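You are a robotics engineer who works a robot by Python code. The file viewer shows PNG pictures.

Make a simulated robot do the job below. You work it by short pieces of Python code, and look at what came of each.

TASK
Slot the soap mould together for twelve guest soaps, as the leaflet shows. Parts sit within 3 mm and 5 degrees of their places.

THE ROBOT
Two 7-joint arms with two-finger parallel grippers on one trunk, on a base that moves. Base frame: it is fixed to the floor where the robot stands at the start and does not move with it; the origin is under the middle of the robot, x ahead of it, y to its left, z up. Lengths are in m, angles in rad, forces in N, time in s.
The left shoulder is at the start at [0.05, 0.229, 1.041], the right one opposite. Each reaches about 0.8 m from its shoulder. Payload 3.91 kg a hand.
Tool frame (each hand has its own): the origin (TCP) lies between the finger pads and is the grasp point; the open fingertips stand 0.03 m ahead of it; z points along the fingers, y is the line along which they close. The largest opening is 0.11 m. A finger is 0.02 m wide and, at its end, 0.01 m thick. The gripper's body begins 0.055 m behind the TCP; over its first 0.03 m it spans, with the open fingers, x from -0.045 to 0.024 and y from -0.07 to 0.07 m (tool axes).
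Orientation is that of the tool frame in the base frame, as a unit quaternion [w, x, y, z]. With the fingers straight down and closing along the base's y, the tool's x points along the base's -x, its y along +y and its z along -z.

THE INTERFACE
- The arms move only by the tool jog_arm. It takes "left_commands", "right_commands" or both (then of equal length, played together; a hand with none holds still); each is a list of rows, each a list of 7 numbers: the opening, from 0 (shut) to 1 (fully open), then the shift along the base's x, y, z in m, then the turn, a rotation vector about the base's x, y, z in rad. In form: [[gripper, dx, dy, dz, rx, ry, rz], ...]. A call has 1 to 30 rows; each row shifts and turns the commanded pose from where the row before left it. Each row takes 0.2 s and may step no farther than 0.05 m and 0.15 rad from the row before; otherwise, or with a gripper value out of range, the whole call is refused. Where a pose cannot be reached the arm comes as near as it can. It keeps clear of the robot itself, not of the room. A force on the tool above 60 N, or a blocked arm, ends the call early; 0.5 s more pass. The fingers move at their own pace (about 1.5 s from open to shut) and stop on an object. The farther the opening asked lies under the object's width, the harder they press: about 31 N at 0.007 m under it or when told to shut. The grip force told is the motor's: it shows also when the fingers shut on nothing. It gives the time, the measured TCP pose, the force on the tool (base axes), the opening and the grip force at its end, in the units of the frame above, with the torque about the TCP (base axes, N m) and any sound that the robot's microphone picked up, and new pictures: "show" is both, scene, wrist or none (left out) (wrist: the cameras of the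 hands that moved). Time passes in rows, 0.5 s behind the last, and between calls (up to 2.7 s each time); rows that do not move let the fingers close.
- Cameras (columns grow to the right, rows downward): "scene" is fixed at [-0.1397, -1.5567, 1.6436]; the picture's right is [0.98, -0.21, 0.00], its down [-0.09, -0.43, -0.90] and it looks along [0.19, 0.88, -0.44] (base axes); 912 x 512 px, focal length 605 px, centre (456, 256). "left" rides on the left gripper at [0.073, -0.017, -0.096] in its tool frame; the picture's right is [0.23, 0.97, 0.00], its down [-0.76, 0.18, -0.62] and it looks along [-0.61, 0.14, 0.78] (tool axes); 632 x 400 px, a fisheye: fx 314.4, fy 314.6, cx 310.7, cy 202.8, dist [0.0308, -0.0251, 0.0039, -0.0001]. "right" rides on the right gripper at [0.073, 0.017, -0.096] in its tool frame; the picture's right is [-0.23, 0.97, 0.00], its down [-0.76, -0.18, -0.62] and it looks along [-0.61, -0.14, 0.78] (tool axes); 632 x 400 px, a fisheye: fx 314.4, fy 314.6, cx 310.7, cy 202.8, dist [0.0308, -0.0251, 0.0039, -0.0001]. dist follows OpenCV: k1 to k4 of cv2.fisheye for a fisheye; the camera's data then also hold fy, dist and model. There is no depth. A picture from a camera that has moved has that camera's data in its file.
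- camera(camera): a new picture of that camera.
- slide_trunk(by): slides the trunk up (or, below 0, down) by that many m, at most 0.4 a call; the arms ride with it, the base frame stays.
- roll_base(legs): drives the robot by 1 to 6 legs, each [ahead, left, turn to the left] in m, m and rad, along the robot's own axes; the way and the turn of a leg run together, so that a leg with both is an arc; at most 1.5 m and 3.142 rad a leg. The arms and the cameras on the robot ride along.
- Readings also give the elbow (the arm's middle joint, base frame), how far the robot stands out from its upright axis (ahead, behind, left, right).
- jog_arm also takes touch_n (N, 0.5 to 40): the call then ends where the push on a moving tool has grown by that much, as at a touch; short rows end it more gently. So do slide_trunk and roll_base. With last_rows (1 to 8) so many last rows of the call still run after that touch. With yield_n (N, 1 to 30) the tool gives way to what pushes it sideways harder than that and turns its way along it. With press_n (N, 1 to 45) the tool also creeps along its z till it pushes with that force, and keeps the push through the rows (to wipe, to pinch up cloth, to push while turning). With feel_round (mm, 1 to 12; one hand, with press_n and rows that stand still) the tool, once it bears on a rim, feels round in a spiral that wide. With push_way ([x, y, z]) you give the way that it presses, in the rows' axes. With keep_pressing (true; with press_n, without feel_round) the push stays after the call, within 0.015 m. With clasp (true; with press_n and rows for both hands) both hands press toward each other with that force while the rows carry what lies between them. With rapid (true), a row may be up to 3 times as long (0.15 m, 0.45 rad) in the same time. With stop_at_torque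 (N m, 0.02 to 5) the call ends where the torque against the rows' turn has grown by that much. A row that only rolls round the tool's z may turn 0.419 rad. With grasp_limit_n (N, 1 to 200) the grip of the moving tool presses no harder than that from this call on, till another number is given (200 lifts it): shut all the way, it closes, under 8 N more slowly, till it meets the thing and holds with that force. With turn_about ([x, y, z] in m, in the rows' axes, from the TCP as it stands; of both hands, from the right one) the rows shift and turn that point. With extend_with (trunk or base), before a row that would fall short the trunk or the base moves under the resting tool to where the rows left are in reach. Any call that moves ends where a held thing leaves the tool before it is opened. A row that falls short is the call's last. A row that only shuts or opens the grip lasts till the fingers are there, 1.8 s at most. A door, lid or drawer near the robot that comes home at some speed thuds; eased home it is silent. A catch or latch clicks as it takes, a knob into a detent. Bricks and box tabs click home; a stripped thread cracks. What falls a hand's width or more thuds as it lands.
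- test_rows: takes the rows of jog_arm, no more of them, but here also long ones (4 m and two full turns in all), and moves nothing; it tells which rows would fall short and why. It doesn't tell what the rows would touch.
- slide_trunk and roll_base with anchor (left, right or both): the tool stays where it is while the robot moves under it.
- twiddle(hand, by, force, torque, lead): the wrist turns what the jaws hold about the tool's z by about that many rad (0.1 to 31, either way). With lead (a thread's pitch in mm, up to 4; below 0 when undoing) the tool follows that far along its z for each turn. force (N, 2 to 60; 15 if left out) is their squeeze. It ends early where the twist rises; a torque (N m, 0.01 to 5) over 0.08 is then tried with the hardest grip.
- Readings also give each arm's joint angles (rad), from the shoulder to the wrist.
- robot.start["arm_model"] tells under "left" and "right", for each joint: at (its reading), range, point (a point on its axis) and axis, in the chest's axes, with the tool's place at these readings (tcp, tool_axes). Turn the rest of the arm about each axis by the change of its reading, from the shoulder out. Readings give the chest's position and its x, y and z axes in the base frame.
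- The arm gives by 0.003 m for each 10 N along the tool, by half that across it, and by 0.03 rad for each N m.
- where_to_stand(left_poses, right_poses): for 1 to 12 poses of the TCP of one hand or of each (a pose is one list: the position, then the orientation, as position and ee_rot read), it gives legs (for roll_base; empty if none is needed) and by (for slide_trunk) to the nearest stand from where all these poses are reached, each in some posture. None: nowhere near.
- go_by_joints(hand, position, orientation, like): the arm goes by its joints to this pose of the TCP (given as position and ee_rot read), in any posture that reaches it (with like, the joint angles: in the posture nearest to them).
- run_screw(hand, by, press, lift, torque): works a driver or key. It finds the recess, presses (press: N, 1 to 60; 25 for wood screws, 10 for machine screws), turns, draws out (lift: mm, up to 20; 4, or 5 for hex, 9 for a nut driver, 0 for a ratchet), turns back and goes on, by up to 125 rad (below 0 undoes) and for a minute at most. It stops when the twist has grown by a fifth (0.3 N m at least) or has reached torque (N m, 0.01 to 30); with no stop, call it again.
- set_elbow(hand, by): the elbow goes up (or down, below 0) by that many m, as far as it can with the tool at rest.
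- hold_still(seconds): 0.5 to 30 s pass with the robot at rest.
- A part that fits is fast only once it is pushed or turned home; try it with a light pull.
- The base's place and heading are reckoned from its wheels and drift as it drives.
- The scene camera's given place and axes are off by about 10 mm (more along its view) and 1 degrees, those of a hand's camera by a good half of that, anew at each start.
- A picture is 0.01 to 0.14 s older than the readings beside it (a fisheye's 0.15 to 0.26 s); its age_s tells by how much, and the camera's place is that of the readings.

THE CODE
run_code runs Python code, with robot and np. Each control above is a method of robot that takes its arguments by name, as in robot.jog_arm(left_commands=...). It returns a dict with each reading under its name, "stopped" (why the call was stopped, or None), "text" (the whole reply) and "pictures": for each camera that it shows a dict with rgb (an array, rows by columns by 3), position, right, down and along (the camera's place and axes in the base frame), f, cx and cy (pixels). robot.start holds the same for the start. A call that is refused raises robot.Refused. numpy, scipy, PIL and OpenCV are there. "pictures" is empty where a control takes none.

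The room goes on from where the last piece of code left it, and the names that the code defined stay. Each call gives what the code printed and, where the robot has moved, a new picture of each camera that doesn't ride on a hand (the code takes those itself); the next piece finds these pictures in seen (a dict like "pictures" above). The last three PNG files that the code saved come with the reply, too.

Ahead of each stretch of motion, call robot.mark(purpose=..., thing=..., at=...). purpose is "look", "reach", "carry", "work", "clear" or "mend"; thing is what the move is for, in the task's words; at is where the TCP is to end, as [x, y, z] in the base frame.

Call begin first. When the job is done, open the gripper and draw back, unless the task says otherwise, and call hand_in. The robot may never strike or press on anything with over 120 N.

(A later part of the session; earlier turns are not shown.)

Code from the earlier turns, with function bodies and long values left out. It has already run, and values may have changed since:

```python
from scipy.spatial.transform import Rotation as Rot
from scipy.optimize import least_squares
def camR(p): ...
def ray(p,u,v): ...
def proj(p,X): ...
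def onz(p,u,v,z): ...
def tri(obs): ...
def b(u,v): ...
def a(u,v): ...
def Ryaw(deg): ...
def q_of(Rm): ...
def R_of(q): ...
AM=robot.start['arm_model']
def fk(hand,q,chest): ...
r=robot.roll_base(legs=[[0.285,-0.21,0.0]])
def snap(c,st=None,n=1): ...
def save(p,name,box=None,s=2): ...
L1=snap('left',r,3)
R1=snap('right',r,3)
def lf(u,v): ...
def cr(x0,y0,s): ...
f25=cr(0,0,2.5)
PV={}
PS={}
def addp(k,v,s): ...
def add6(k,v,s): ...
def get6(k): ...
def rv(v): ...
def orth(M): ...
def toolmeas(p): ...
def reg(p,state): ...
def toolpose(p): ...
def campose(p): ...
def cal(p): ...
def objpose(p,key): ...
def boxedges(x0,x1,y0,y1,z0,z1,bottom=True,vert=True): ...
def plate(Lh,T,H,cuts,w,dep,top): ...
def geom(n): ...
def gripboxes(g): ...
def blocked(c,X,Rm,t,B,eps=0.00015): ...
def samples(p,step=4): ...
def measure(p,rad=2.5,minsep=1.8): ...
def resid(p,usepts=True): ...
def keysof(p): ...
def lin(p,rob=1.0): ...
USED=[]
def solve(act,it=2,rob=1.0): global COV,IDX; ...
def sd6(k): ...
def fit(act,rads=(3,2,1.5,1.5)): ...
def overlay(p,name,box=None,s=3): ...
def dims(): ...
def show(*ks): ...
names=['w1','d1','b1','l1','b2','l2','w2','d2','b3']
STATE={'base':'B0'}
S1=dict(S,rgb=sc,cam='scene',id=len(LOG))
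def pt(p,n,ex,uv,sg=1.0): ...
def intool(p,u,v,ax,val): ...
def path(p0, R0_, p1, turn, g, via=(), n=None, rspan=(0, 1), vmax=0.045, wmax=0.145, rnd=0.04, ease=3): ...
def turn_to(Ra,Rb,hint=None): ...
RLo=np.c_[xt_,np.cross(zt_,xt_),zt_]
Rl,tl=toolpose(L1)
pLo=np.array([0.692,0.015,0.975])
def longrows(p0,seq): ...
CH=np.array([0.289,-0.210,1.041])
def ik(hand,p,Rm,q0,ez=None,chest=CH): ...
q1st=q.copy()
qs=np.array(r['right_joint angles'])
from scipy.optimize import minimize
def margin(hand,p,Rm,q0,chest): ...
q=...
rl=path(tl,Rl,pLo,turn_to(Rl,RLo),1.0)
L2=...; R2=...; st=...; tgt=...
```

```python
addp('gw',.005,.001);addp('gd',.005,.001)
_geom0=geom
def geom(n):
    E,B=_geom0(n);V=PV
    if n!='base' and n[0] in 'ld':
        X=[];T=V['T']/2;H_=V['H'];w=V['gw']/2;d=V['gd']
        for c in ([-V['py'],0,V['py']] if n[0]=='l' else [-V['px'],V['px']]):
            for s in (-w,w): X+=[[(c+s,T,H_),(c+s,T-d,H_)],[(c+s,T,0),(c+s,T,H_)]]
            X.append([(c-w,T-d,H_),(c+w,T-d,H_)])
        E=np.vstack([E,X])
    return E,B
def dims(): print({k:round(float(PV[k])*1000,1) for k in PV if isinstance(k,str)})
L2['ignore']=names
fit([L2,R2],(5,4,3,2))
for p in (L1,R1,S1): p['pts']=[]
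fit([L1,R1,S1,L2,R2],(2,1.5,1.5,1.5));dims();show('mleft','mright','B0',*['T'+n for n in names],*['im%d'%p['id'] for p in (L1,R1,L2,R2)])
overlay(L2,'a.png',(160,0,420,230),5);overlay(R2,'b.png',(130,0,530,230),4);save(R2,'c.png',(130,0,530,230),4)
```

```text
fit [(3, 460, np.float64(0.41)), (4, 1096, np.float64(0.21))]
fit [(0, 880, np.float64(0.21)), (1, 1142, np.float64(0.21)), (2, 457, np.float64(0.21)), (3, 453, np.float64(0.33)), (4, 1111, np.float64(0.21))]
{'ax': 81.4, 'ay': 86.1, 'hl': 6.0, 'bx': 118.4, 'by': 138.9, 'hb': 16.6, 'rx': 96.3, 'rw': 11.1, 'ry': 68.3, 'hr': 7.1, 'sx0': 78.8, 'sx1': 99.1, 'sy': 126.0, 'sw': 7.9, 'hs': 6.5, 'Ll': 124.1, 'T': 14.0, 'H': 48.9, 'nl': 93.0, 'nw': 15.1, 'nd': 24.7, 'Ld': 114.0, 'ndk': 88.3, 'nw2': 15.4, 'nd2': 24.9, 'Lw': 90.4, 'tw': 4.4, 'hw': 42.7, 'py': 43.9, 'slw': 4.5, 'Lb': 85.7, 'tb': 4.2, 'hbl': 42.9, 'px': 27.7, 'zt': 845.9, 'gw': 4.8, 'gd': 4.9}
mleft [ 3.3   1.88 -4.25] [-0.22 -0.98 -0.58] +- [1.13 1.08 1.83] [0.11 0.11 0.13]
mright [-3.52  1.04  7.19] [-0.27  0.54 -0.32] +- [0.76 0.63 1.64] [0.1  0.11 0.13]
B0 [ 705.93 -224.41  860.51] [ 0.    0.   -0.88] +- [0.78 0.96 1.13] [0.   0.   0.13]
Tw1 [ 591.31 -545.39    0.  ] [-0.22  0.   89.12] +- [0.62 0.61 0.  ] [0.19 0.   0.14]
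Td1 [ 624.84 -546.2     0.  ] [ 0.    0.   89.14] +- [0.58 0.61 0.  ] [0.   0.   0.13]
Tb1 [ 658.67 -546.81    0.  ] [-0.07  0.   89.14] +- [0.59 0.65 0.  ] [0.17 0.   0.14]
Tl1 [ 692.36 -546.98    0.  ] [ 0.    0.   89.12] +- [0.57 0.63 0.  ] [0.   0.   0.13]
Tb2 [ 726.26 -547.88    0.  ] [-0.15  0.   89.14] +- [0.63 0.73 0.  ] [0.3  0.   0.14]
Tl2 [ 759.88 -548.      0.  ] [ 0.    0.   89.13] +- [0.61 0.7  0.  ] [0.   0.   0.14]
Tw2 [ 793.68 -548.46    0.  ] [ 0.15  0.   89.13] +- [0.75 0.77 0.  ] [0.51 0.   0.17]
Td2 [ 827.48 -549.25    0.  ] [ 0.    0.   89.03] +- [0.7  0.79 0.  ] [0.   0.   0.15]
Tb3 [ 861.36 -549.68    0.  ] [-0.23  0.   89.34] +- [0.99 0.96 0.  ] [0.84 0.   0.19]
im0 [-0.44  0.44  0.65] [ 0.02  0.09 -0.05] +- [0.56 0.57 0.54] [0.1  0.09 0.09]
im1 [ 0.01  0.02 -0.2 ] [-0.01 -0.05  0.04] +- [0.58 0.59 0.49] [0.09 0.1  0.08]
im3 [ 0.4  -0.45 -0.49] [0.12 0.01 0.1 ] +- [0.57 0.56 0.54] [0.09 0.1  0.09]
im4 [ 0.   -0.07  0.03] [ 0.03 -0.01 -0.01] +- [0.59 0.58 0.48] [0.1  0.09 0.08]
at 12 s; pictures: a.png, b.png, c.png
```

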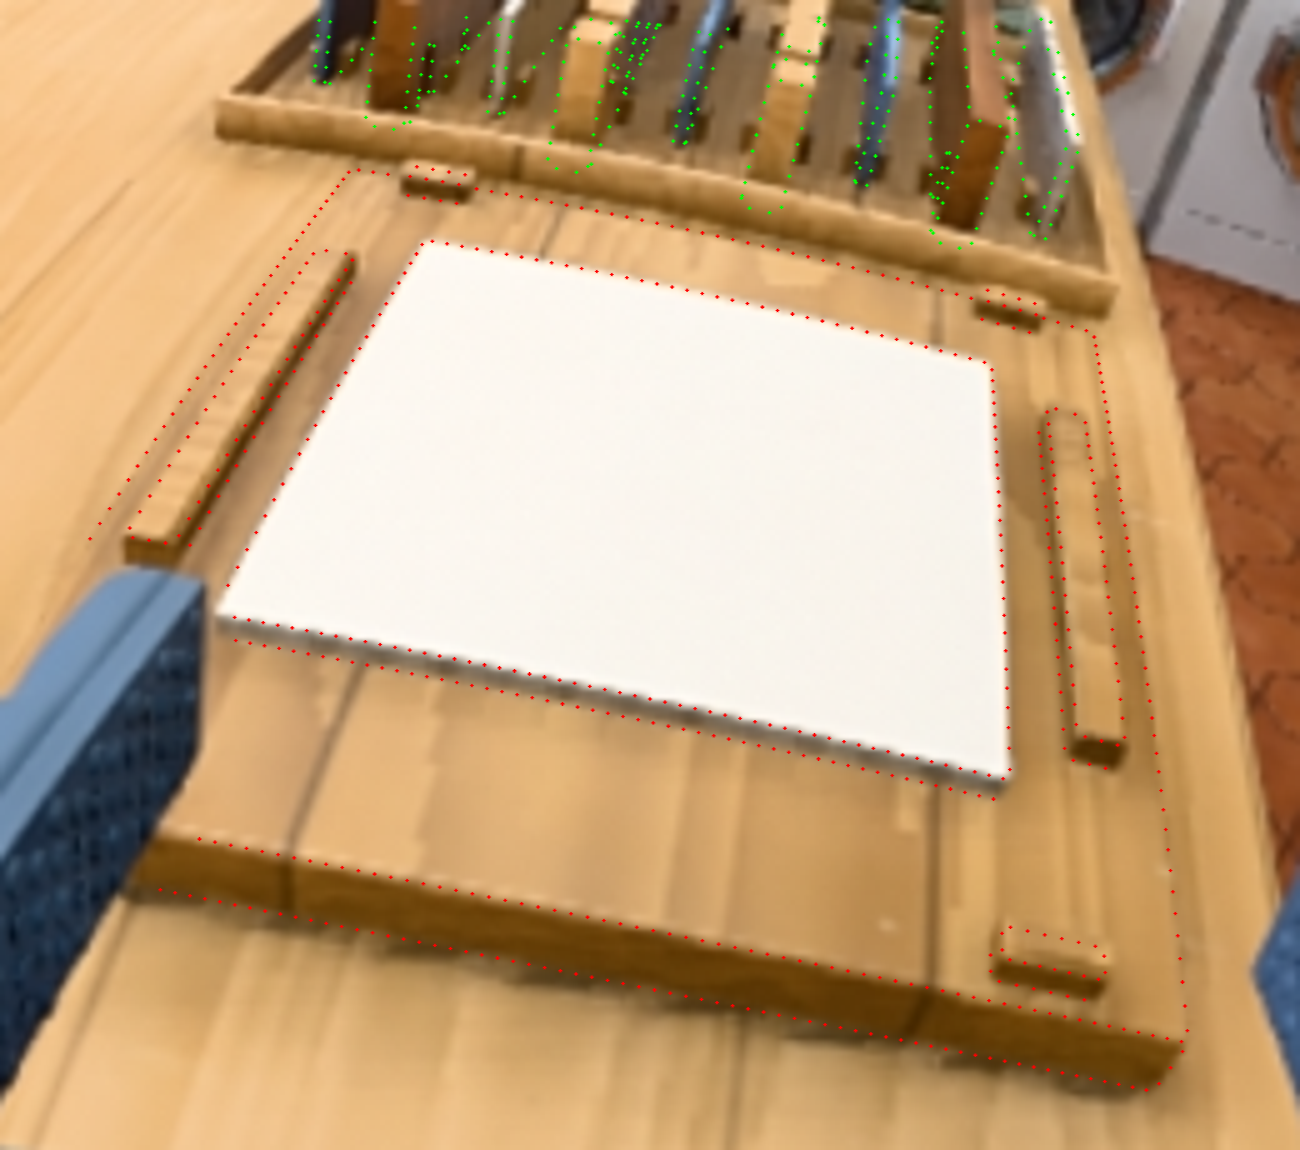

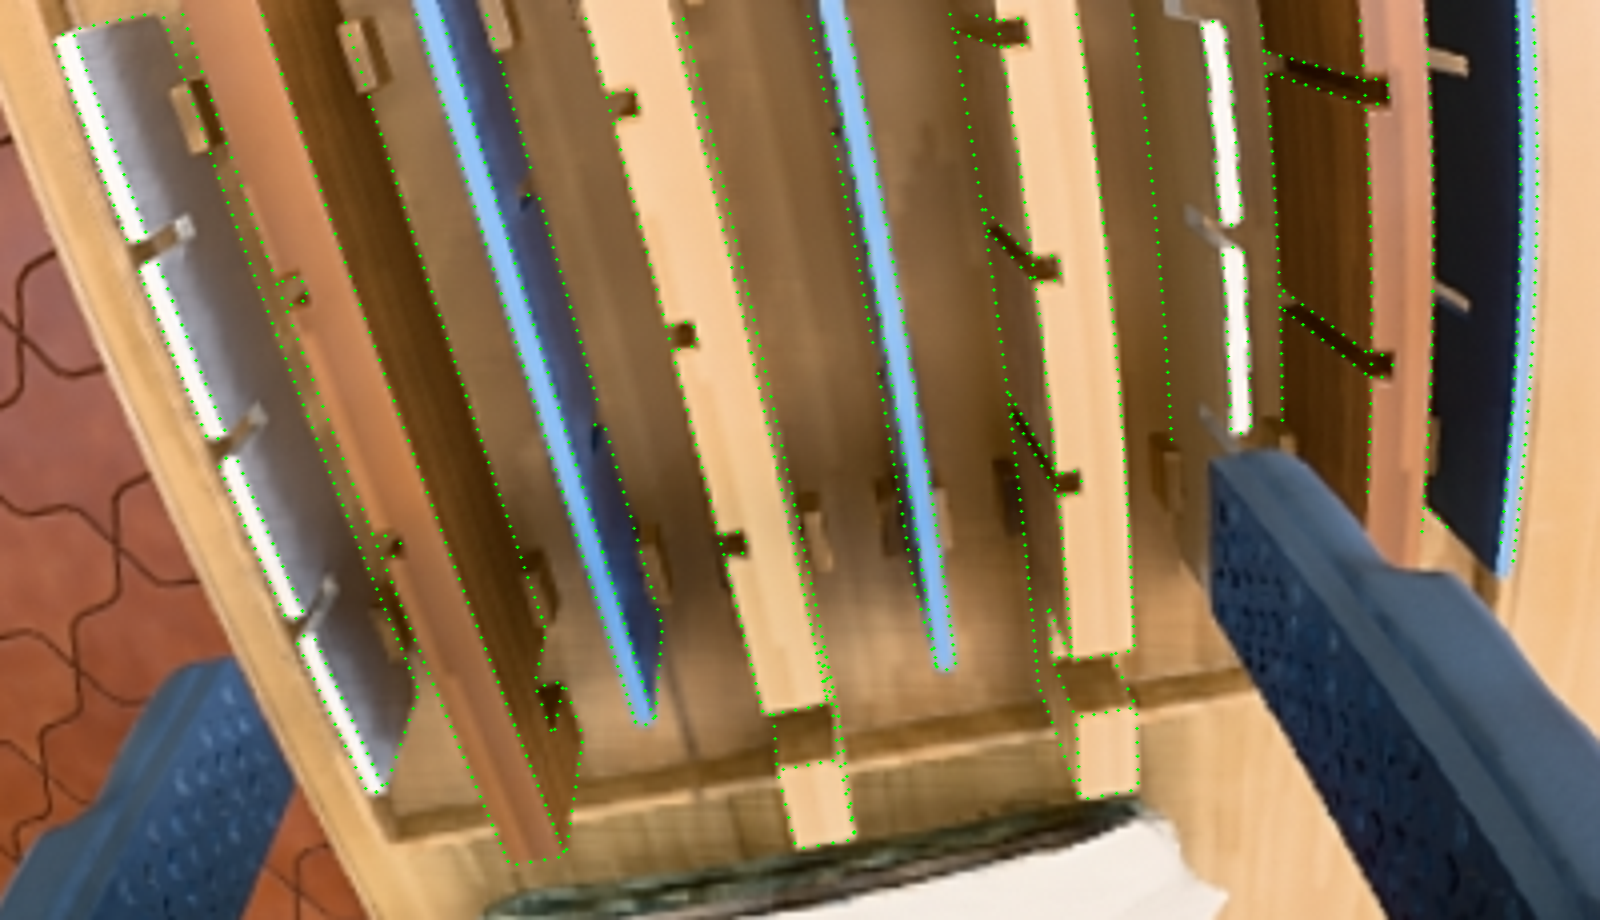

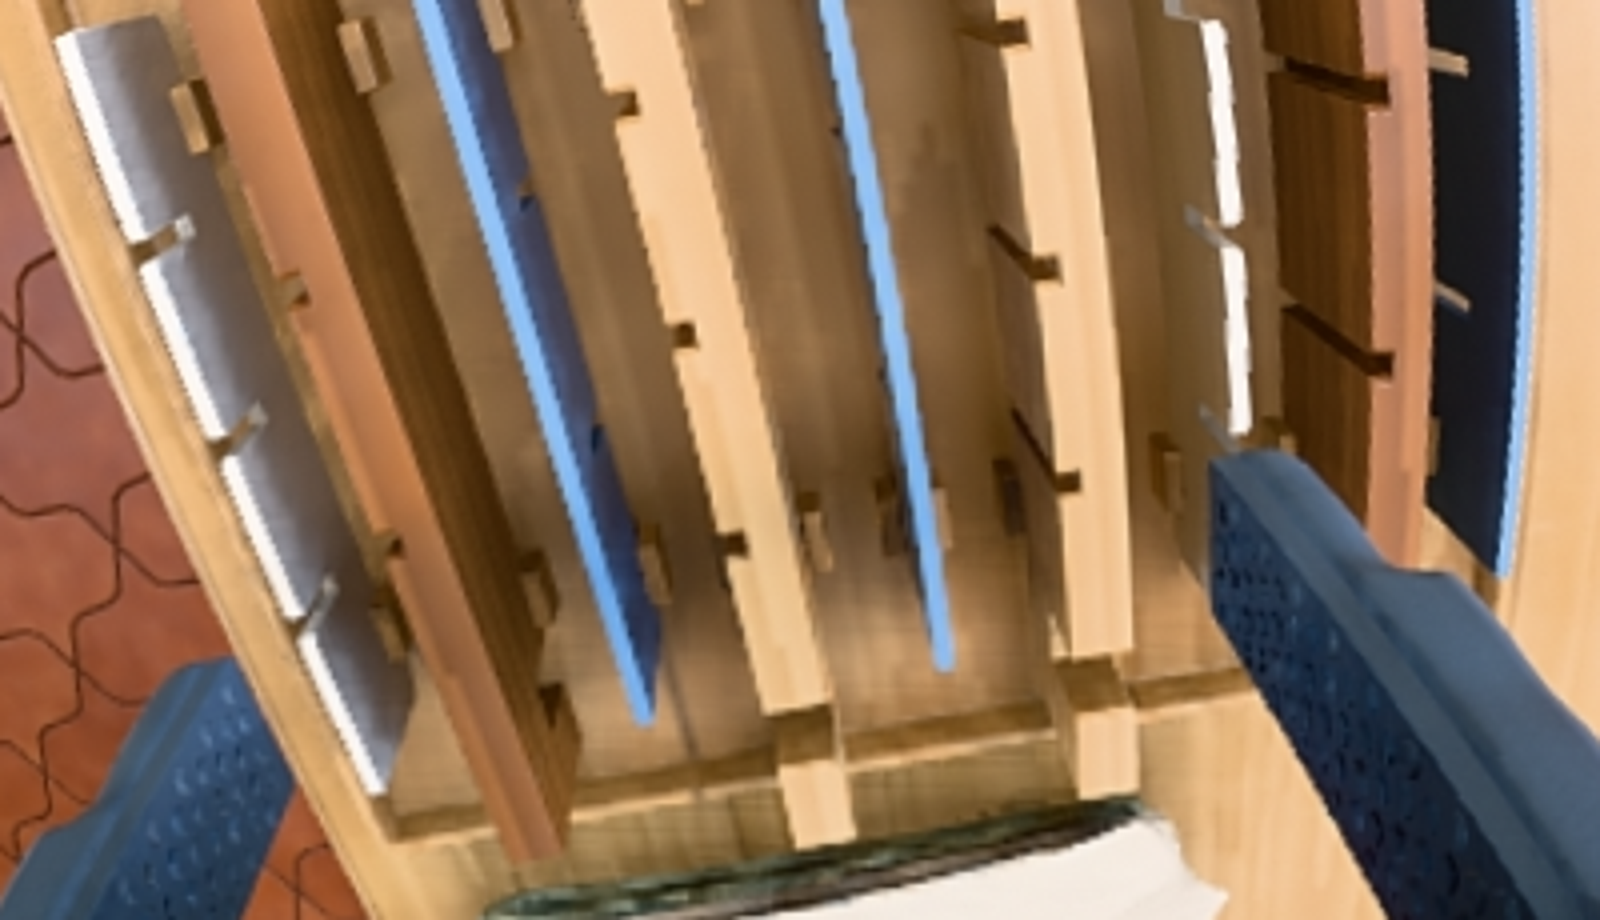

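```python
HIST=[]
CMD=[Ryaw(-91),tgt.copy()]
def jog(rows,**kw):
    global st
    st=robot.jog_arm(right_commands=rows,**kw)
    for x in rows: CMD[1]=CMD[1]+x[1:4];CMD[0]=rv(x[4:7])@CMD[0]
    HIST.append(st)
    Rm=R_of(st['right_ee_rot'])
    print('t',st['clock'],'stop',st['stopped'],'pos',st['right_position'],'cmd',CMD[1],'rot-cmd',np.round(np.degrees(turn_to(CMD[0],Rm)),2),'F',st['right_wrist_force'],'M',st['right_torque'],'gap',st['right_finger_gap'],st['right_grasp_force'],'\n  q',st['right_joint angles'],'chest',st['chest position'])
    for l in st['text'].split('\n'):
        if not any(l.startswith(k) for k in ('clock','left','right_','trunk','robot x','stands','chest','right joints allow')): print('  >>',l)
    return st
def look(left=False,rads=(5,3,2,1.5,1.5),state=None):
    global RP,LP
    RP=snap('right',st,3);reg(RP,state or STATE);act=[RP]
    if left:
        LP=snap('left',st,3);reg(LP,state or STATE);LP['mate']=RP;LP['ignore']=[n for n,k in LP['state'].items() if k[0]=='T'];act.append(LP)
    if rads: fit(act,rads)
    Rt,t=toolpose(RP);print('tool',np.round(t*1000,2),'-cmd',np.round((t-CMD[1])*1000,2),np.round(np.degrees(turn_to(CMD[0],Rt)),2),'corr',np.round(get6('im%d'%RP['id'])*1000,1))
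    return Rt,t
def yawof(k): return np.degrees(PV[(k,5)])
Rt,t=toolpose(R2);print(t,np.degrees(turn_to(CMD[0],Rt)))
_,c=objpose(R2,'Tl1')
jog(path(t,Rt,c+[0,0,PV['H']+0.04],turn_to(Rt,Ryaw(yawof('Tl1')-180)),0.026/0.11,n=7))
Rt,t=look();show('mright','Tl1')
overlay(RP,'a.png',s=2.5)
```

```text
[ 0.6914 -0.551   1.0305] [ 0.2762 -0.0311  0.1911]
t 13.8 stop None pos [0.6935, -0.547, 0.9347] cmd [ 0.693  -0.546   0.9343] rot-cmd [0.28 0.13 0.09] F [0.0, -0.2, 0.8] M [-0.01, 0.0, -0.02] gap 0.0264 0.0 
  q [2.302, 1.182, -2.175, 1.936, -1.3, 1.564, -0.88] chest [0.2891, -0.2091, 1.042]
fit [(5, 1170, np.float64(0.42))]
tool [ 692.63 -547.21  935.04] -cmd [-0.36 -1.23  0.77] [0.17 0.1  0.1 ] corr [-0.9 -0.2  0.7 -0.5 -0.1 -0.2]
mright [-3.9   0.63  6.38] [-0.26  0.57 -0.34] +- [0.66 0.55 1.46] [0.08 0.1  0.12]
Tl1 [ 692.91 -547.25    0.  ] [ 0.    0.   89.18] +- [0.51 0.56 0.  ] [0.   0.   0.13]
at 14 s; pictures: scene, a.png
```

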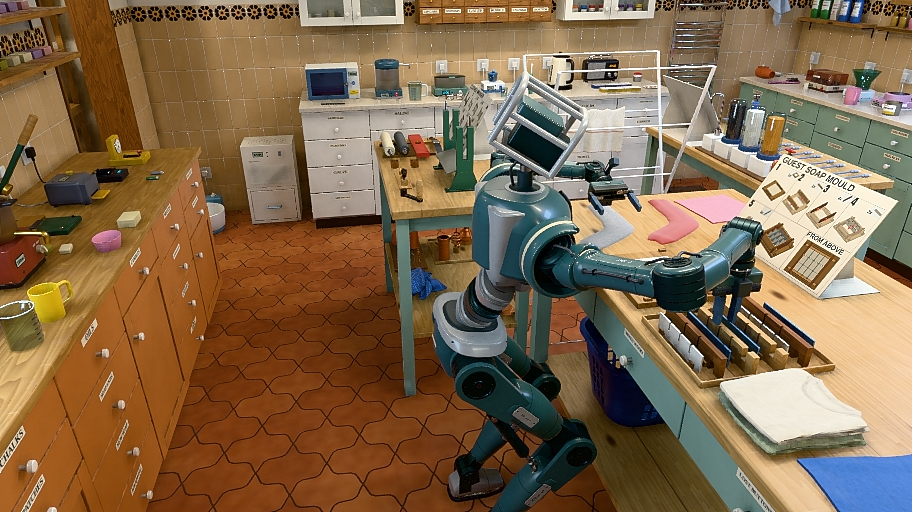

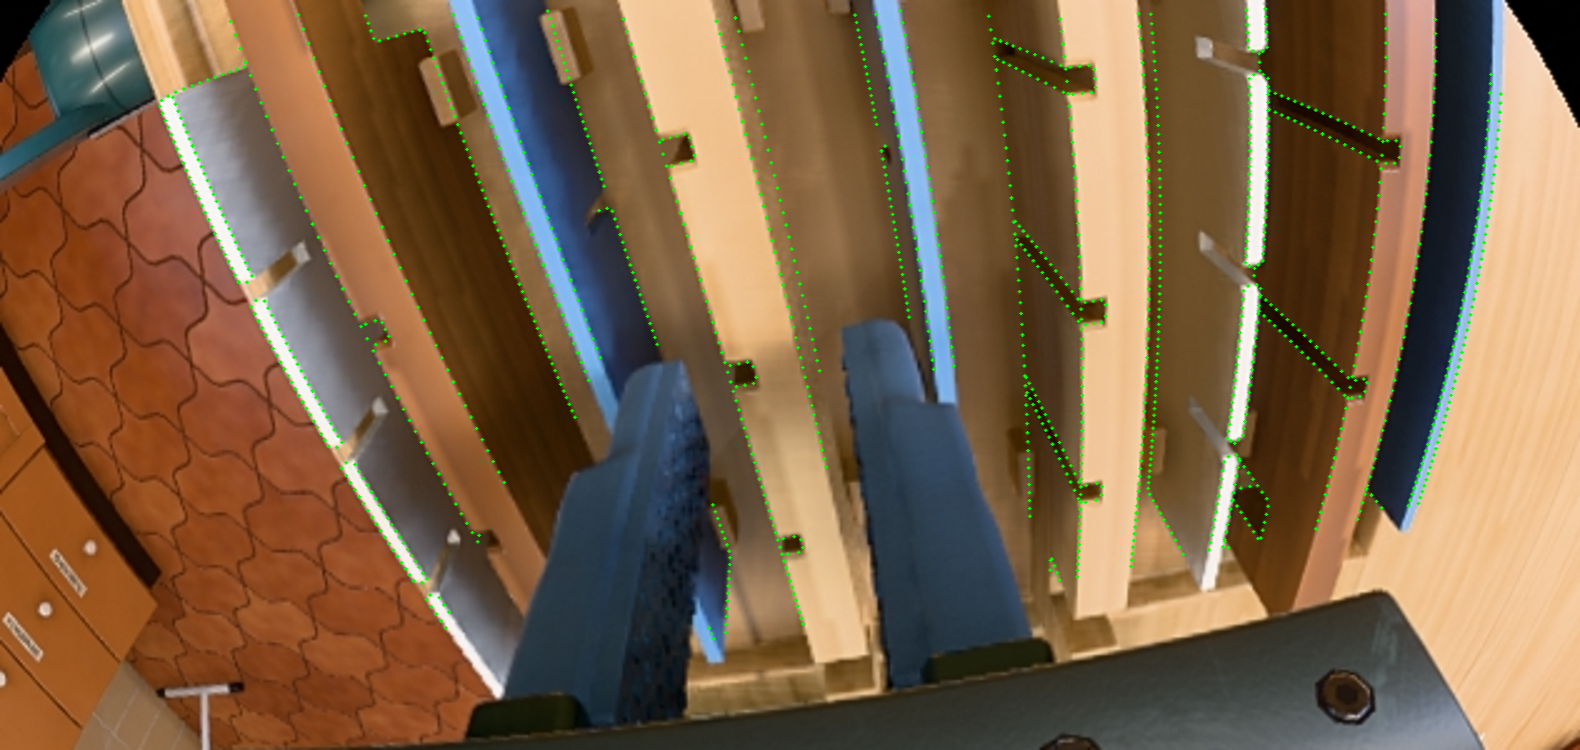

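```python
R3=RP
fit([L1,R1,S1,L2,R2,R3],(1.5,1.5));dims();show('mright','Tl1')
print(intool(R3,*f25(842,329),2,0.03),intool(R3,*f25(683,362),2,0.03))
Rt,t=toolpose(R3);_,c=objpose(R3,'Tl1')
rows=path(t,Rt,c+[0,0,PV['H']+0.003],turn_to(Rt,Ryaw(yawof('Tl1')-180)),0.026/0.11,n=4)+[[0.0,0,0,0,0,0,0]]
jog(rows)
add6('Hl1',[0,0,PV['H']+0.003,0,0,0],[.002,.0002,.002,.002,.02,.002])
STATE['l1']='Hl1'
Rt,t=look();R4=RP;show('mright','Hl1')
overlay(RP,'a.png',s=2.5)
```

```text
fit [(0, 865, np.float64(0.21)), (1, 1128, np.float64(0.21)), (2, 450, np.float64(0.21)), (3, 454, np.float64(0.33)), (4, 1103, np.float64(0.21)), (5, 1160, np.float64(0.21))]
{'ax': 81.5, 'ay': 86.3, 'hl': 6.1, 'bx': 118.6, 'by': 139.1, 'hb': 16.7, 'rx': 96.5, 'rw': 11.1, 'ry': 68.3, 'hr': 7.1, 'sx0': 78.9, 'sx1': 98.9, 'sy': 126.1, 'sw': 7.9, 'hs': 6.5, 'Ll': 124.4, 'T': 13.9, 'H': 49.1, 'nl': 93.2, 'nw': 15.1, 'nd': 24.8, 'Ld': 114.2, 'ndk': 88.5, 'nw2': 15.6, 'nd2': 24.9, 'Lw': 90.4, 'tw': 4.3, 'hw': 42.9, 'py': 43.9, 'slw': 4.5, 'Lb': 85.8, 'tb': 4.0, 'hbl': 43.1, 'px': 27.8, 'zt': 845.6, 'gw': 4.7, 'gd': 5.0}
mright [-4.03  0.63  6.3 ] [-0.23  0.57 -0.35] +- [0.66 0.55 1.46] [0.08 0.1  0.12]
Tl1 [ 692.91 -547.27    0.  ] [ 0.    0.   89.19] +- [0.51 0.56 0.  ] [0.   0.   0.13]
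[0.0103 0.0161 0.03  ] [ 0.0101 -0.0117  0.03  ]
t 15.7 stop None pos [0.6927, -0.5454, 0.898] cmd [ 0.6933 -0.546   0.8969] rot-cmd [ 0.17  0.43 -0.06] F [-2.6, 0.5, -0.2] M [-0.04, 0.06, 0.0] gap 0.0138 30.8 
  q [2.187, 1.204, -2.149, 1.958, -1.374, 1.503, -0.866] chest [0.2891, -0.2087, 1.0411]
fit [(6, 924, np.float64(0.21))]
tool [ 692.67 -546.77  897.47] -cmd [-0.6  -0.73  0.54] [0.05 0.37 0.  ] corr [-0.5 -0.5  0.5 -0.9  0.3  0.4]
mright [-4.    0.51  5.39] [-0.24  0.61 -0.41] +- [0.58 0.31 1.17] [0.07 0.09 0.11]
Hl1 [-0.68  0.01 52.59] [ 0.01  0.01 -0.02] +- [1.08 0.19 1.1 ] [0.11 0.88 0.11]
at 16 s; pictures: scene, a.png
```

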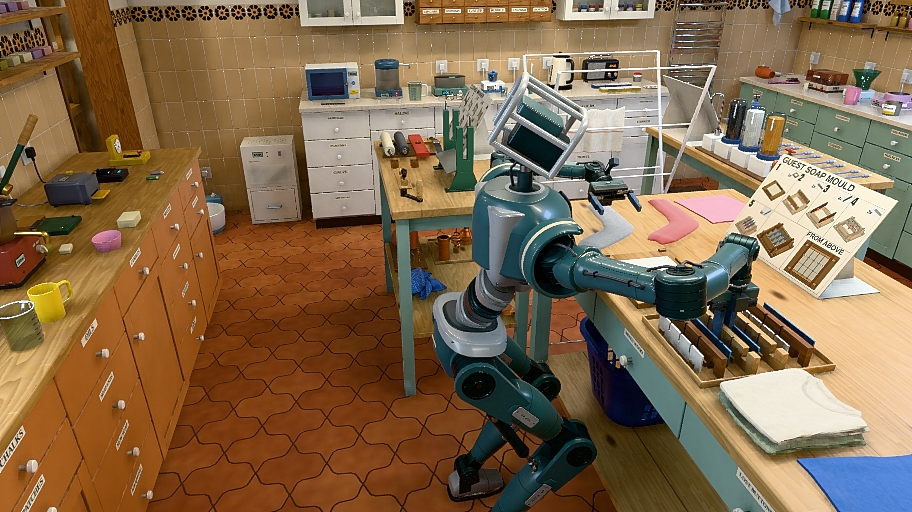

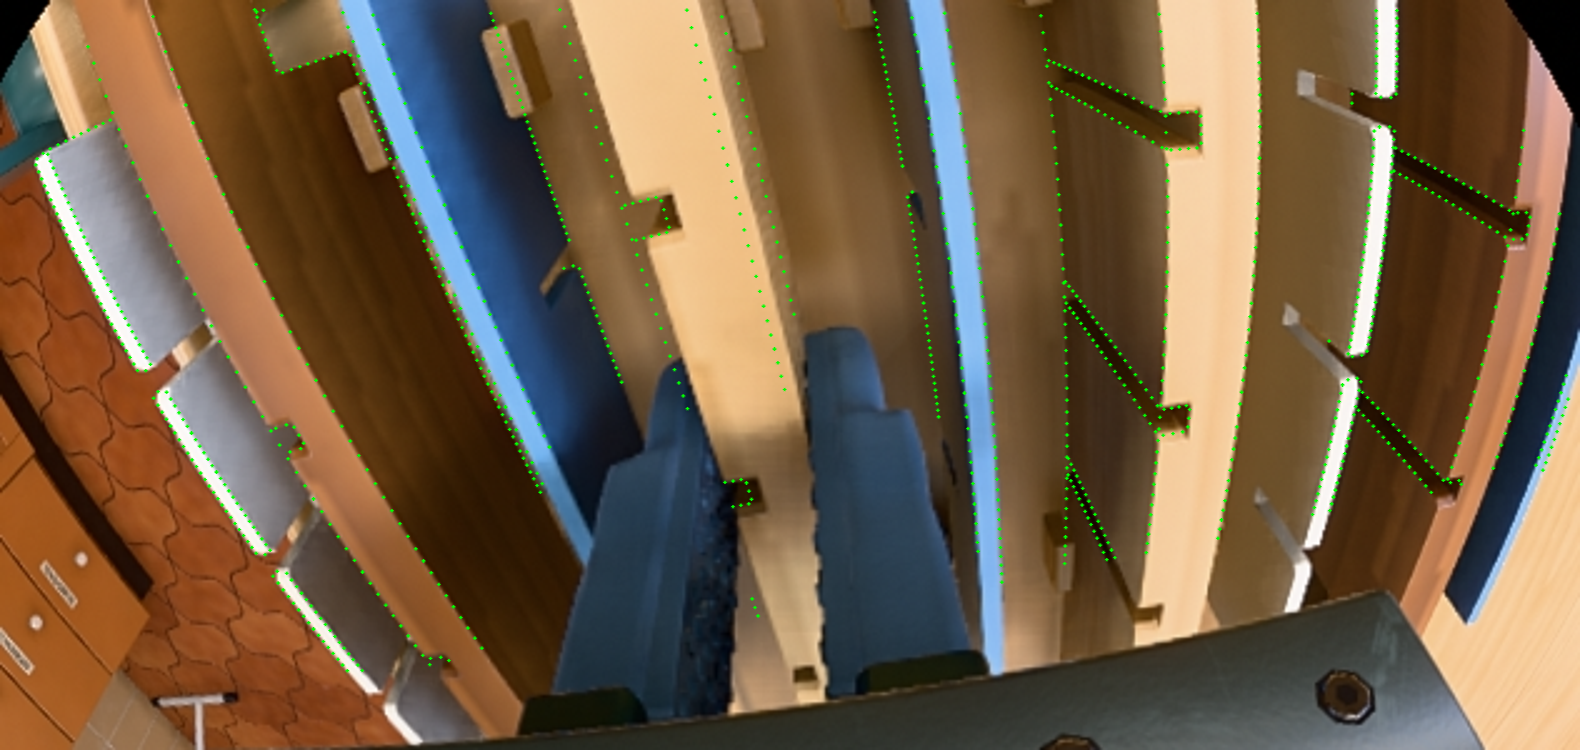

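```python
for p in (L1,R1,L2):
    for i in range(6): PS[('im%d'%p['id'],i)]=0.0015 if i<3 else 0.003
pt(R4,'l1','py+gw/2,T/2-gd,H',f25(671,190),0.3);pt(R4,'l1','py-gw/2,T/2-gd,H',f25(683,229),0.3);pt(R4,'l1','0,T/2-gd,H',f25(760,494),0.3);pt(R4,'l1','-py,T/2-gd,H',f25(815,673),0.3)
R4['ignore']=['l1'];measure(R4,1.5);solve([R4],3,rob=8);R4['ignore']=[]
fit([R4],(3,2));R4['pts']=[]
fit([L1,R1,S1,L2,R2,R3,R4],(2,1.5,1.5));dims();show('mright','mleft','Tl1','Hl1','B0',*['im%d'%p['id'] for p in (L1,R1,L2,R2,R3,R4)])
overlay(R4,'a.png',s=2.5)
print(intool(R3,*f25(842,329),2,0.03),intool(R3,*f25(683,362),2,0.03))
print(toolpose(R4))
```

```text
fit [(6, 986, np.float64(0.21))]
fit [(0, 863, np.float64(0.21)), (1, 1123, np.float64(0.21)), (2, 451, np.float64(0.21)), (3, 456, np.float64(0.32)), (4, 1100, np.float64(0.21)), (5, 1150, np.float64(0.21)), (6, 966, np.float64(0.21))]
{'ax': 81.6, 'ay': 86.4, 'hl': 6.0, 'bx': 118.8, 'by': 139.3, 'hb': 16.6, 'rx': 96.6, 'rw': 11.1, 'ry': 68.4, 'hr': 7.1, 'sx0': 78.9, 'sx1': 99.4, 'sy': 126.3, 'sw': 8.0, 'hs': 6.5, 'Ll': 124.4, 'T': 13.9, 'H': 49.1, 'nl': 93.2, 'nw': 15.0, 'nd': 24.8, 'Ld': 114.3, 'ndk': 88.5, 'nw2': 15.7, 'nd2': 24.9, 'Lw': 90.3, 'tw': 4.2, 'hw': 43.1, 'py': 43.9, 'slw': 4.6, 'Lb': 85.9, 'tb': 4.0, 'hbl': 43.1, 'px': 27.8, 'zt': 846.2, 'gw': 4.8, 'gd': 5.0}
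mright [-4.22 -1.02  5.15] [-0.23  0.5  -0.27] +- [0.87 0.28 1.4 ] [0.07 0.09 0.1 ]
mleft [ 3.65  1.87 -5.61] [-0.21 -0.92 -0.51] +- [1.38 1.39 2.01] [0.14 0.14 0.15]
Tl1 [ 691.47 -547.24    0.  ] [ 0.    0.   89.06] +- [0.4  0.86 0.  ] [0.   0.   0.12]
Hl1 [-0.36  0.08 52.15] [ 0.03 -0.31 -0.  ] +- [0.93 0.2  1.3 ] [0.1  0.41 0.1 ]
B0 [ 705.59 -223.84  860.89] [ 0.    0.   -0.94] +- [0.72 1.16 1.31] [0.   0.   0.12]
im0 [-0.91  0.76  1.17] [-0.03  0.06 -0.08] +- [1.22 1.24 1.2 ] [0.13 0.13 0.13]
im1 [-1.85  1.86 -0.89] [ 0.02 -0.1   0.05] +- [1.02 0.9  0.76] [0.09 0.1  0.07]
im3 [ 0.5  -0.27 -0.48] [0.12 0.02 0.12] +- [1.23 1.27 1.19] [0.13 0.13 0.13]
im4 [ 1.2   0.12 -0.76] [ 0.09 -0.04 -0.01] +- [0.35 0.37 0.39] [0.08 0.07 0.06]
im5 [-0.5  -0.03  0.34] [-0.01  0.02 -0.01] +- [0.34 0.35 0.35] [0.07 0.06 0.06]
im6 [-0.35 -0.51  0.44] [-0.06  0.03  0.03] +- [0.34 0.35 0.38] [0.07 0.06 0.06]
[0.0096 0.0143 0.03  ] [ 0.0095 -0.0137  0.03  ]
(array([[ 0.016 ,  0.9999, -0.0047],
       [ 0.9999, -0.016 , -0.0021],
       [-0.0022, -0.0047, -1.    ]]), array([ 0.6928, -0.5468,  0.8974]))
at 16 s; pictures: a.png
```

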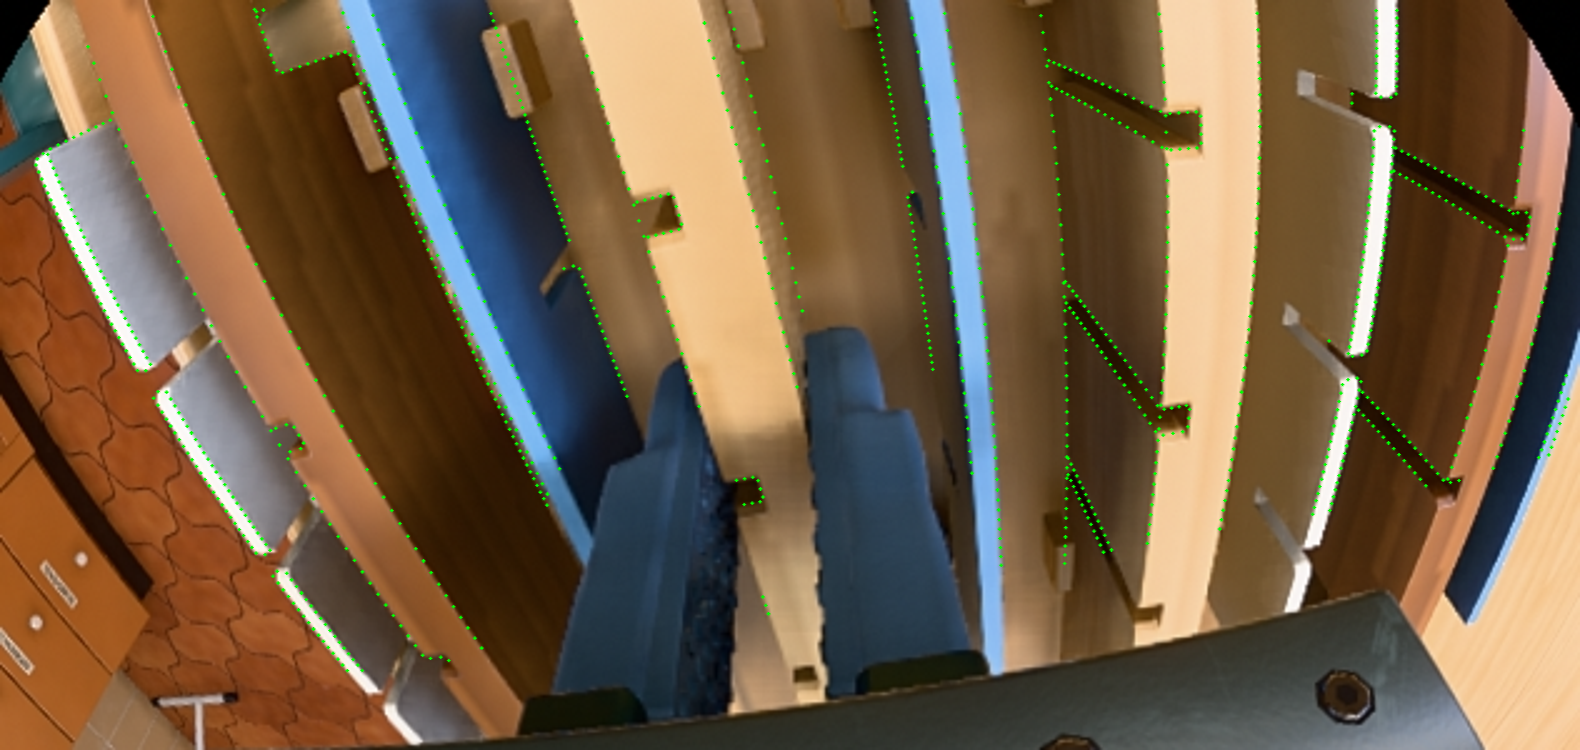

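```python
_resid0=resid;_keys0=keysof
def resid(p):
    out=[_resid0(p)]
    for ka,kb in p.get('tie',[]):
        Ra,ta=objpose(p,ka);Rb,tb=objpose(p,kb);d=(ta-tb)@Rb
        out.append(np.array([d[0]/.0003,d[2]/.0003,(Ra[:,0]@Rb[:,2])/.002]))
    return np.concatenate(out)
def keysof(p): return _keys0(p)+[(kb,i) for ka,kb in p.get('tie',[]) for i in range(6)]
R4['tie']=[('Hl1','Tl1')];fit([R4],(1.5,));show('Hl1')
def tool_for(n,x,y,z,yaw):
    Rb,tb=objpose(RP,STATE['base']);Rw=Rb@rv([0,0,np.radians(yaw)]);tw=tb+Rb@np.array([x,y,z])
    v=get6(STATE[n]);Rl=np.diag([1.,-1,-1])@rv([0,0,v[5]])@rv([v[3],v[4],0])
    Rt=Rw@Rl.T;return Rt,tw-Rt@v[:3]
def inbase(n,p=None):
    p=p or RP;Rb,tb=objpose(p,p['state']['base']);Ro,to=objpose(p,p['state'][n]);M=Rb.T@Ro
    print(n,'in base mm',np.round((to-tb)@Rb*1000,2),'yaw',round(np.degrees(np.arctan2(M[1,0],M[0,0])),2),'pitch',round(np.degrees(M[2,0]),2),'roll',round(np.degrees(M[2,1]),2))
Rt,t=toolpose(R4)
Rg,tg=tool_for('l1',-.0887,0,0.018,-90)
rows=path(t,Rt,tg,turn_to(Rt,Rg,-1),0,via=[t+[-.0015,0,.085],tg+[0,0,.052]],rspan=(0.15,0.92),rnd=0.03)
print(len(rows),tg,robot.test_rows(right_commands=rows)['text'])
print(np.cumsum(np.array(rows)[:,1:],0)[:,[0,1,2,5]])
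```

```text
fit [(6, 969, np.float64(0.21))]
Hl1 [-0.43  0.08 52.12] [ 0.03 -0.21  0.  ] +- [0.88 0.2  1.3 ] [0.1 0.2 0.1]
26 [ 0.617 -0.223  0.931] every row is in reach
[[-0.0003  0.      0.015  -0.    ]
 [-0.0008  0.      0.0449 -0.    ]
 [-0.0024  0.0048  0.0742 -0.0738]
 [-0.0054  0.0171  0.0833 -0.2186]
 [-0.0089  0.0323  0.0851 -0.3633]
 [-0.0125  0.0478  0.0851 -0.508 ]
 [-0.016   0.0633  0.0851 -0.6527]
 [-0.0196  0.0787  0.0851 -0.7974]
 [-0.0231  0.0942  0.0852 -0.9421]
 [-0.0266  0.1096  0.0852 -1.0868]
 [-0.0302  0.1251  0.0852 -1.2315]
 [-0.0337  0.1406  0.0852 -1.3762]
 [-0.0373  0.156   0.0853 -1.5209]
 [-0.0408  0.1715  0.0853 -1.6656]
 [-0.0444  0.187   0.0853 -1.8103]
 [-0.0479  0.2024  0.0854 -1.955 ]
 [-0.0515  0.2179  0.0854 -2.0997]
 [-0.055   0.2333  0.0854 -2.2444]
 [-0.0586  0.2488  0.0854 -2.3891]
 [-0.0621  0.2643  0.0855 -2.5338]
 [-0.0656  0.2797  0.0855 -2.6785]
 [-0.0692  0.2952  0.0855 -2.8232]
 [-0.0727  0.3103  0.0828 -2.9679]
 [-0.0752  0.3214  0.0723 -3.1126]
 [-0.0757  0.3238  0.0485 -3.1423]
 [-0.0757  0.3238  0.0336 -3.1423]]
at 16 s; pictures: scene
```

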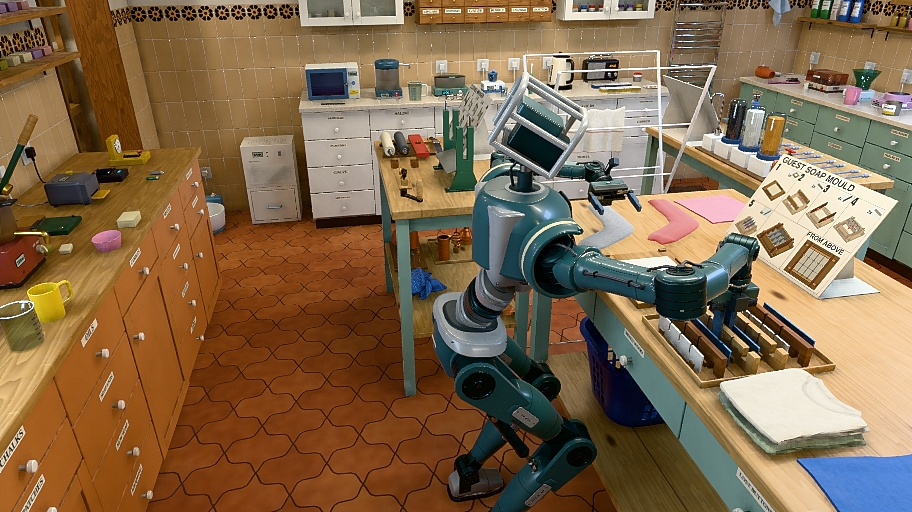

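```python
def soft(rows):
    a_=np.array(rows[0]);f=lambda k:[a_[0].item(),*map(float,a_[1:]*k)]
    return [f(0.3),f(0.7)]+rows[1:]
robot.mark(purpose='carry',thing='first light wall of the soap mould',at=(tg-[0,0,.018]).tolist())
rows=soft(rows);rows[0][1]-=0.001;rows[6][1]+=0.001
jog(rows)
Rt,t=look(True,rads=None)
overlay(RP,'a.png',s=2.5);overlay(LP,'b.png',(160,0,440,230),4)
```

```text
t 21.6 stop None pos [0.618, -0.2225, 0.9303] cmd [ 0.6175 -0.2223  0.9305] rot-cmd [ 0.23 -0.08  0.15] F [-0.8, -0.1, -1.4] M [-0.02, 0.02, 0.03] gap 0.0138 31.1 
  q [2.529, 0.112, -2.231, 2.011, -0.681, 0.92, 2.827] chest [0.2892, -0.2087, 1.0416]
tool [ 617.46 -222.45  929.53] -cmd [-0.05 -0.19 -0.96] [ 0.29 -0.09  0.22] corr [0. 0. 0. 0. 0. 0.]
at 22 s; pictures: scene, a.png, b.png
```

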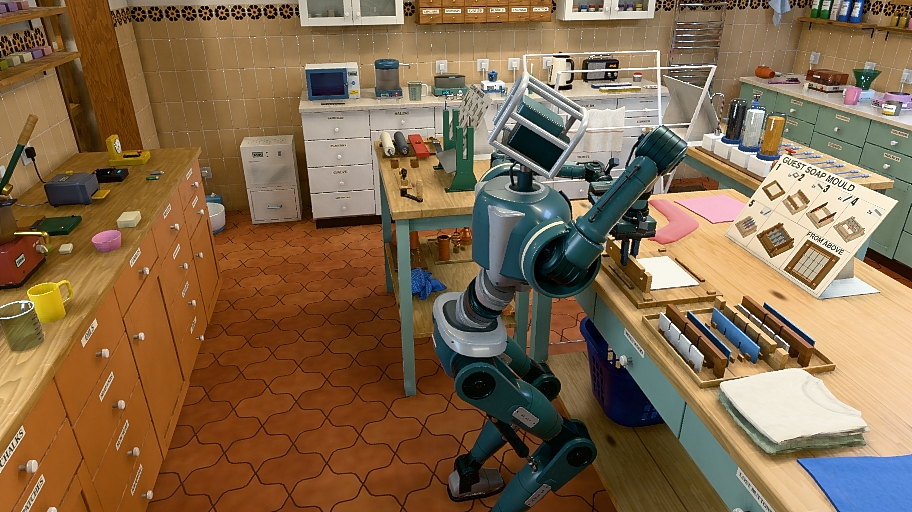

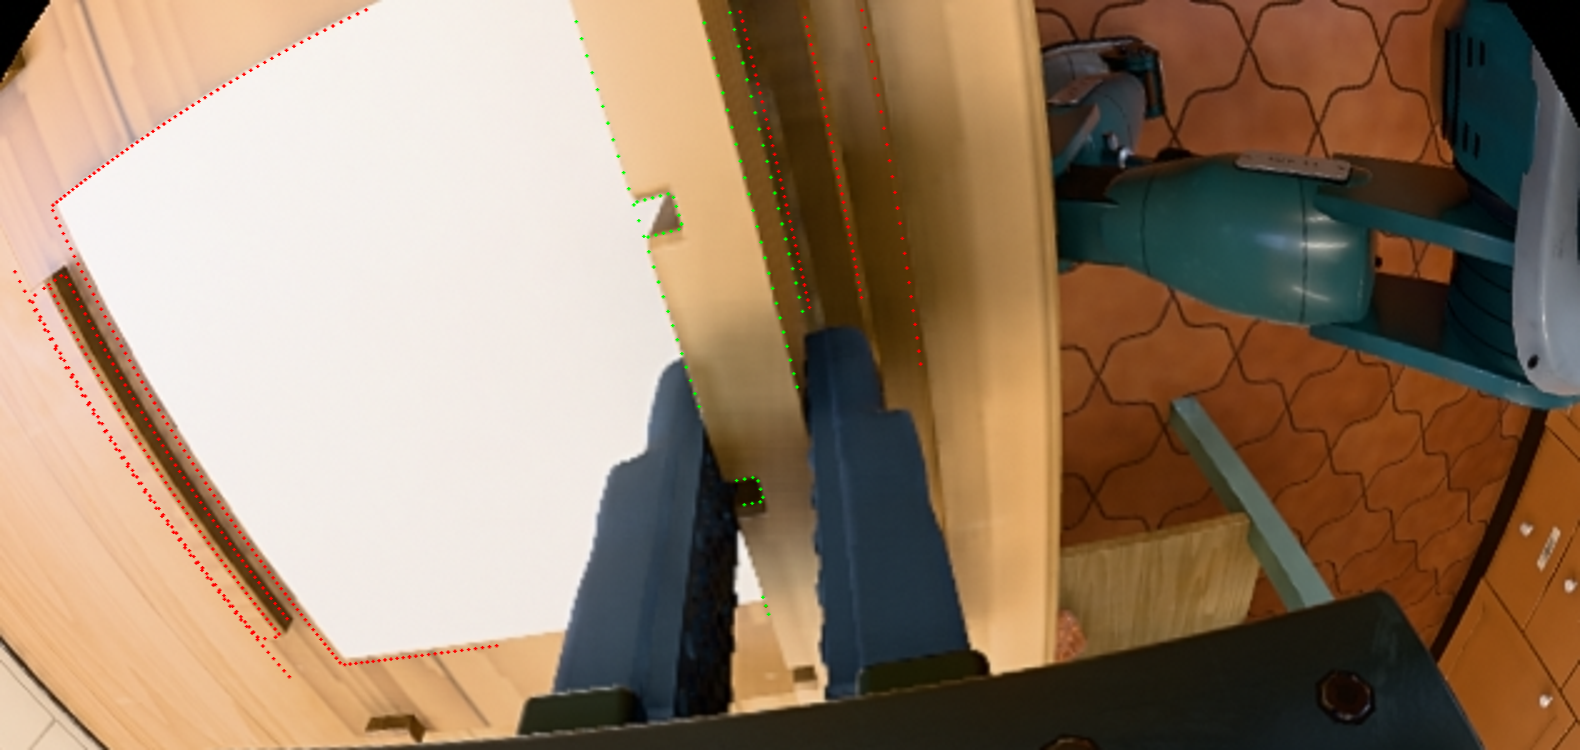

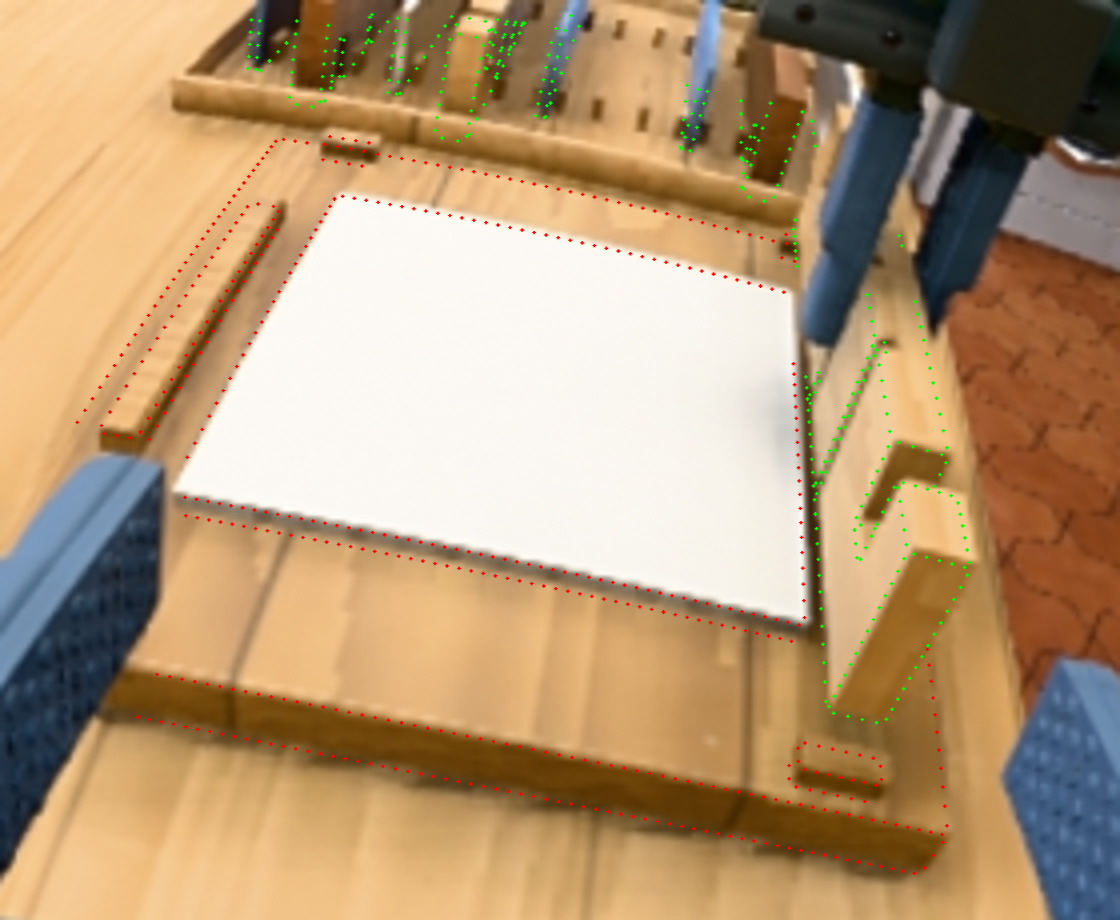

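```python
fit([RP,LP],(4,3,2,1.5));R5,L5=RP,LP
fit(USED[:],(1.5,1.5));dims();show('mright','mleft','Hl1','B0',*['im%d'%p['id'] for p in (L2,R2,R3,R4,R5,L5)]);inbase('l1')
overlay(RP,'a.png',s=2.5);overlay(LP,'b.png',(300,60,440,230),7)
```

```text
fit [(7, 351, np.float64(0.21)), (8, 460, np.float64(0.37))]
fit [(0, 863, np.float64(0.21)), (1, 1113, np.float64(0.23)), (2, 456, np.float64(0.21)), (3, 458, np.float64(0.38)), (4, 1099, np.float64(0.21)), (5, 1141, np.float64(0.21)), (6, 956, np.float64(0.21)), (7, 350, np.float64(0.21)), (8, 459, np.float64(0.33))]
{'ax': 81.4, 'ay': 86.3, 'hl': 5.9, 'bx': 118.7, 'by': 139.3, 'hb': 16.4, 'rx': 96.7, 'rw': 9.7, 'ry': 69.9, 'hr': 9.9, 'sx0': 78.8, 'sx1': 100.7, 'sy': 125.7, 'sw': 8.7, 'hs': 6.7, 'Ll': 124.4, 'T': 13.9, 'H': 49.1, 'nl': 93.3, 'nw': 15.0, 'nd': 24.7, 'Ld': 114.3, 'ndk': 88.5, 'nw2': 15.7, 'nd2': 24.9, 'Lw': 90.3, 'tw': 4.2, 'hw': 43.1, 'py': 44.0, 'slw': 4.6, 'Lb': 85.9, 'tb': 4.0, 'hbl': 43.1, 'px': 27.8, 'zt': 846.5, 'gw': 4.8, 'gd': 5.0}
mright [-4.48 -0.98  4.76] [-0.27  0.45 -0.29] +- [0.44 0.24 1.18] [0.07 0.07 0.08]
mleft [ 3.2   1.68 -4.59] [-0.27 -0.97 -0.58] +- [1.14 0.92 1.47] [0.1  0.1  0.11]
Hl1 [-0.88  0.04 51.76] [-0.03 -0.12  0.04] +- [0.53 0.18 1.1 ] [0.08 0.11 0.08]
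B0 [ 705.31 -224.18  860.99] [ 0.    0.   -0.93] +- [0.46 0.54 1.09] [0.   0.   0.09]
im3 [-0.19 -0.05  0.23] [ 0.07 -0.01  0.05] +- [0.7  0.57 0.66] [0.1  0.11 0.1 ]
im4 [ 1.2   0.14 -0.88] [ 0.1  -0.09  0.02] +- [0.34 0.37 0.36] [0.08 0.06 0.06]
im5 [-0.53 -0.05  0.18] [ 0.   -0.03  0.01] +- [0.32 0.35 0.31] [0.07 0.06 0.06]
im6 [-0.38 -0.54  0.26] [-0.04 -0.02  0.05] +- [0.32 0.35 0.34] [0.06 0.06 0.06]
im7 [0.23 0.1  0.53] [ 0.04 -0.1  -0.04] +- [0.46 0.56 0.41] [0.08 0.09 0.08]
im8 [ 0.15 -0.15 -0.29] [0.05 0.02 0.04] +- [0.54 0.54 0.54] [0.09 0.09 0.09]
l1 in base mm [-87.88   1.81  17.32] yaw -89.81 pitch -0.46 roll -0.25
at 22 s; pictures: a.png, b.png
```

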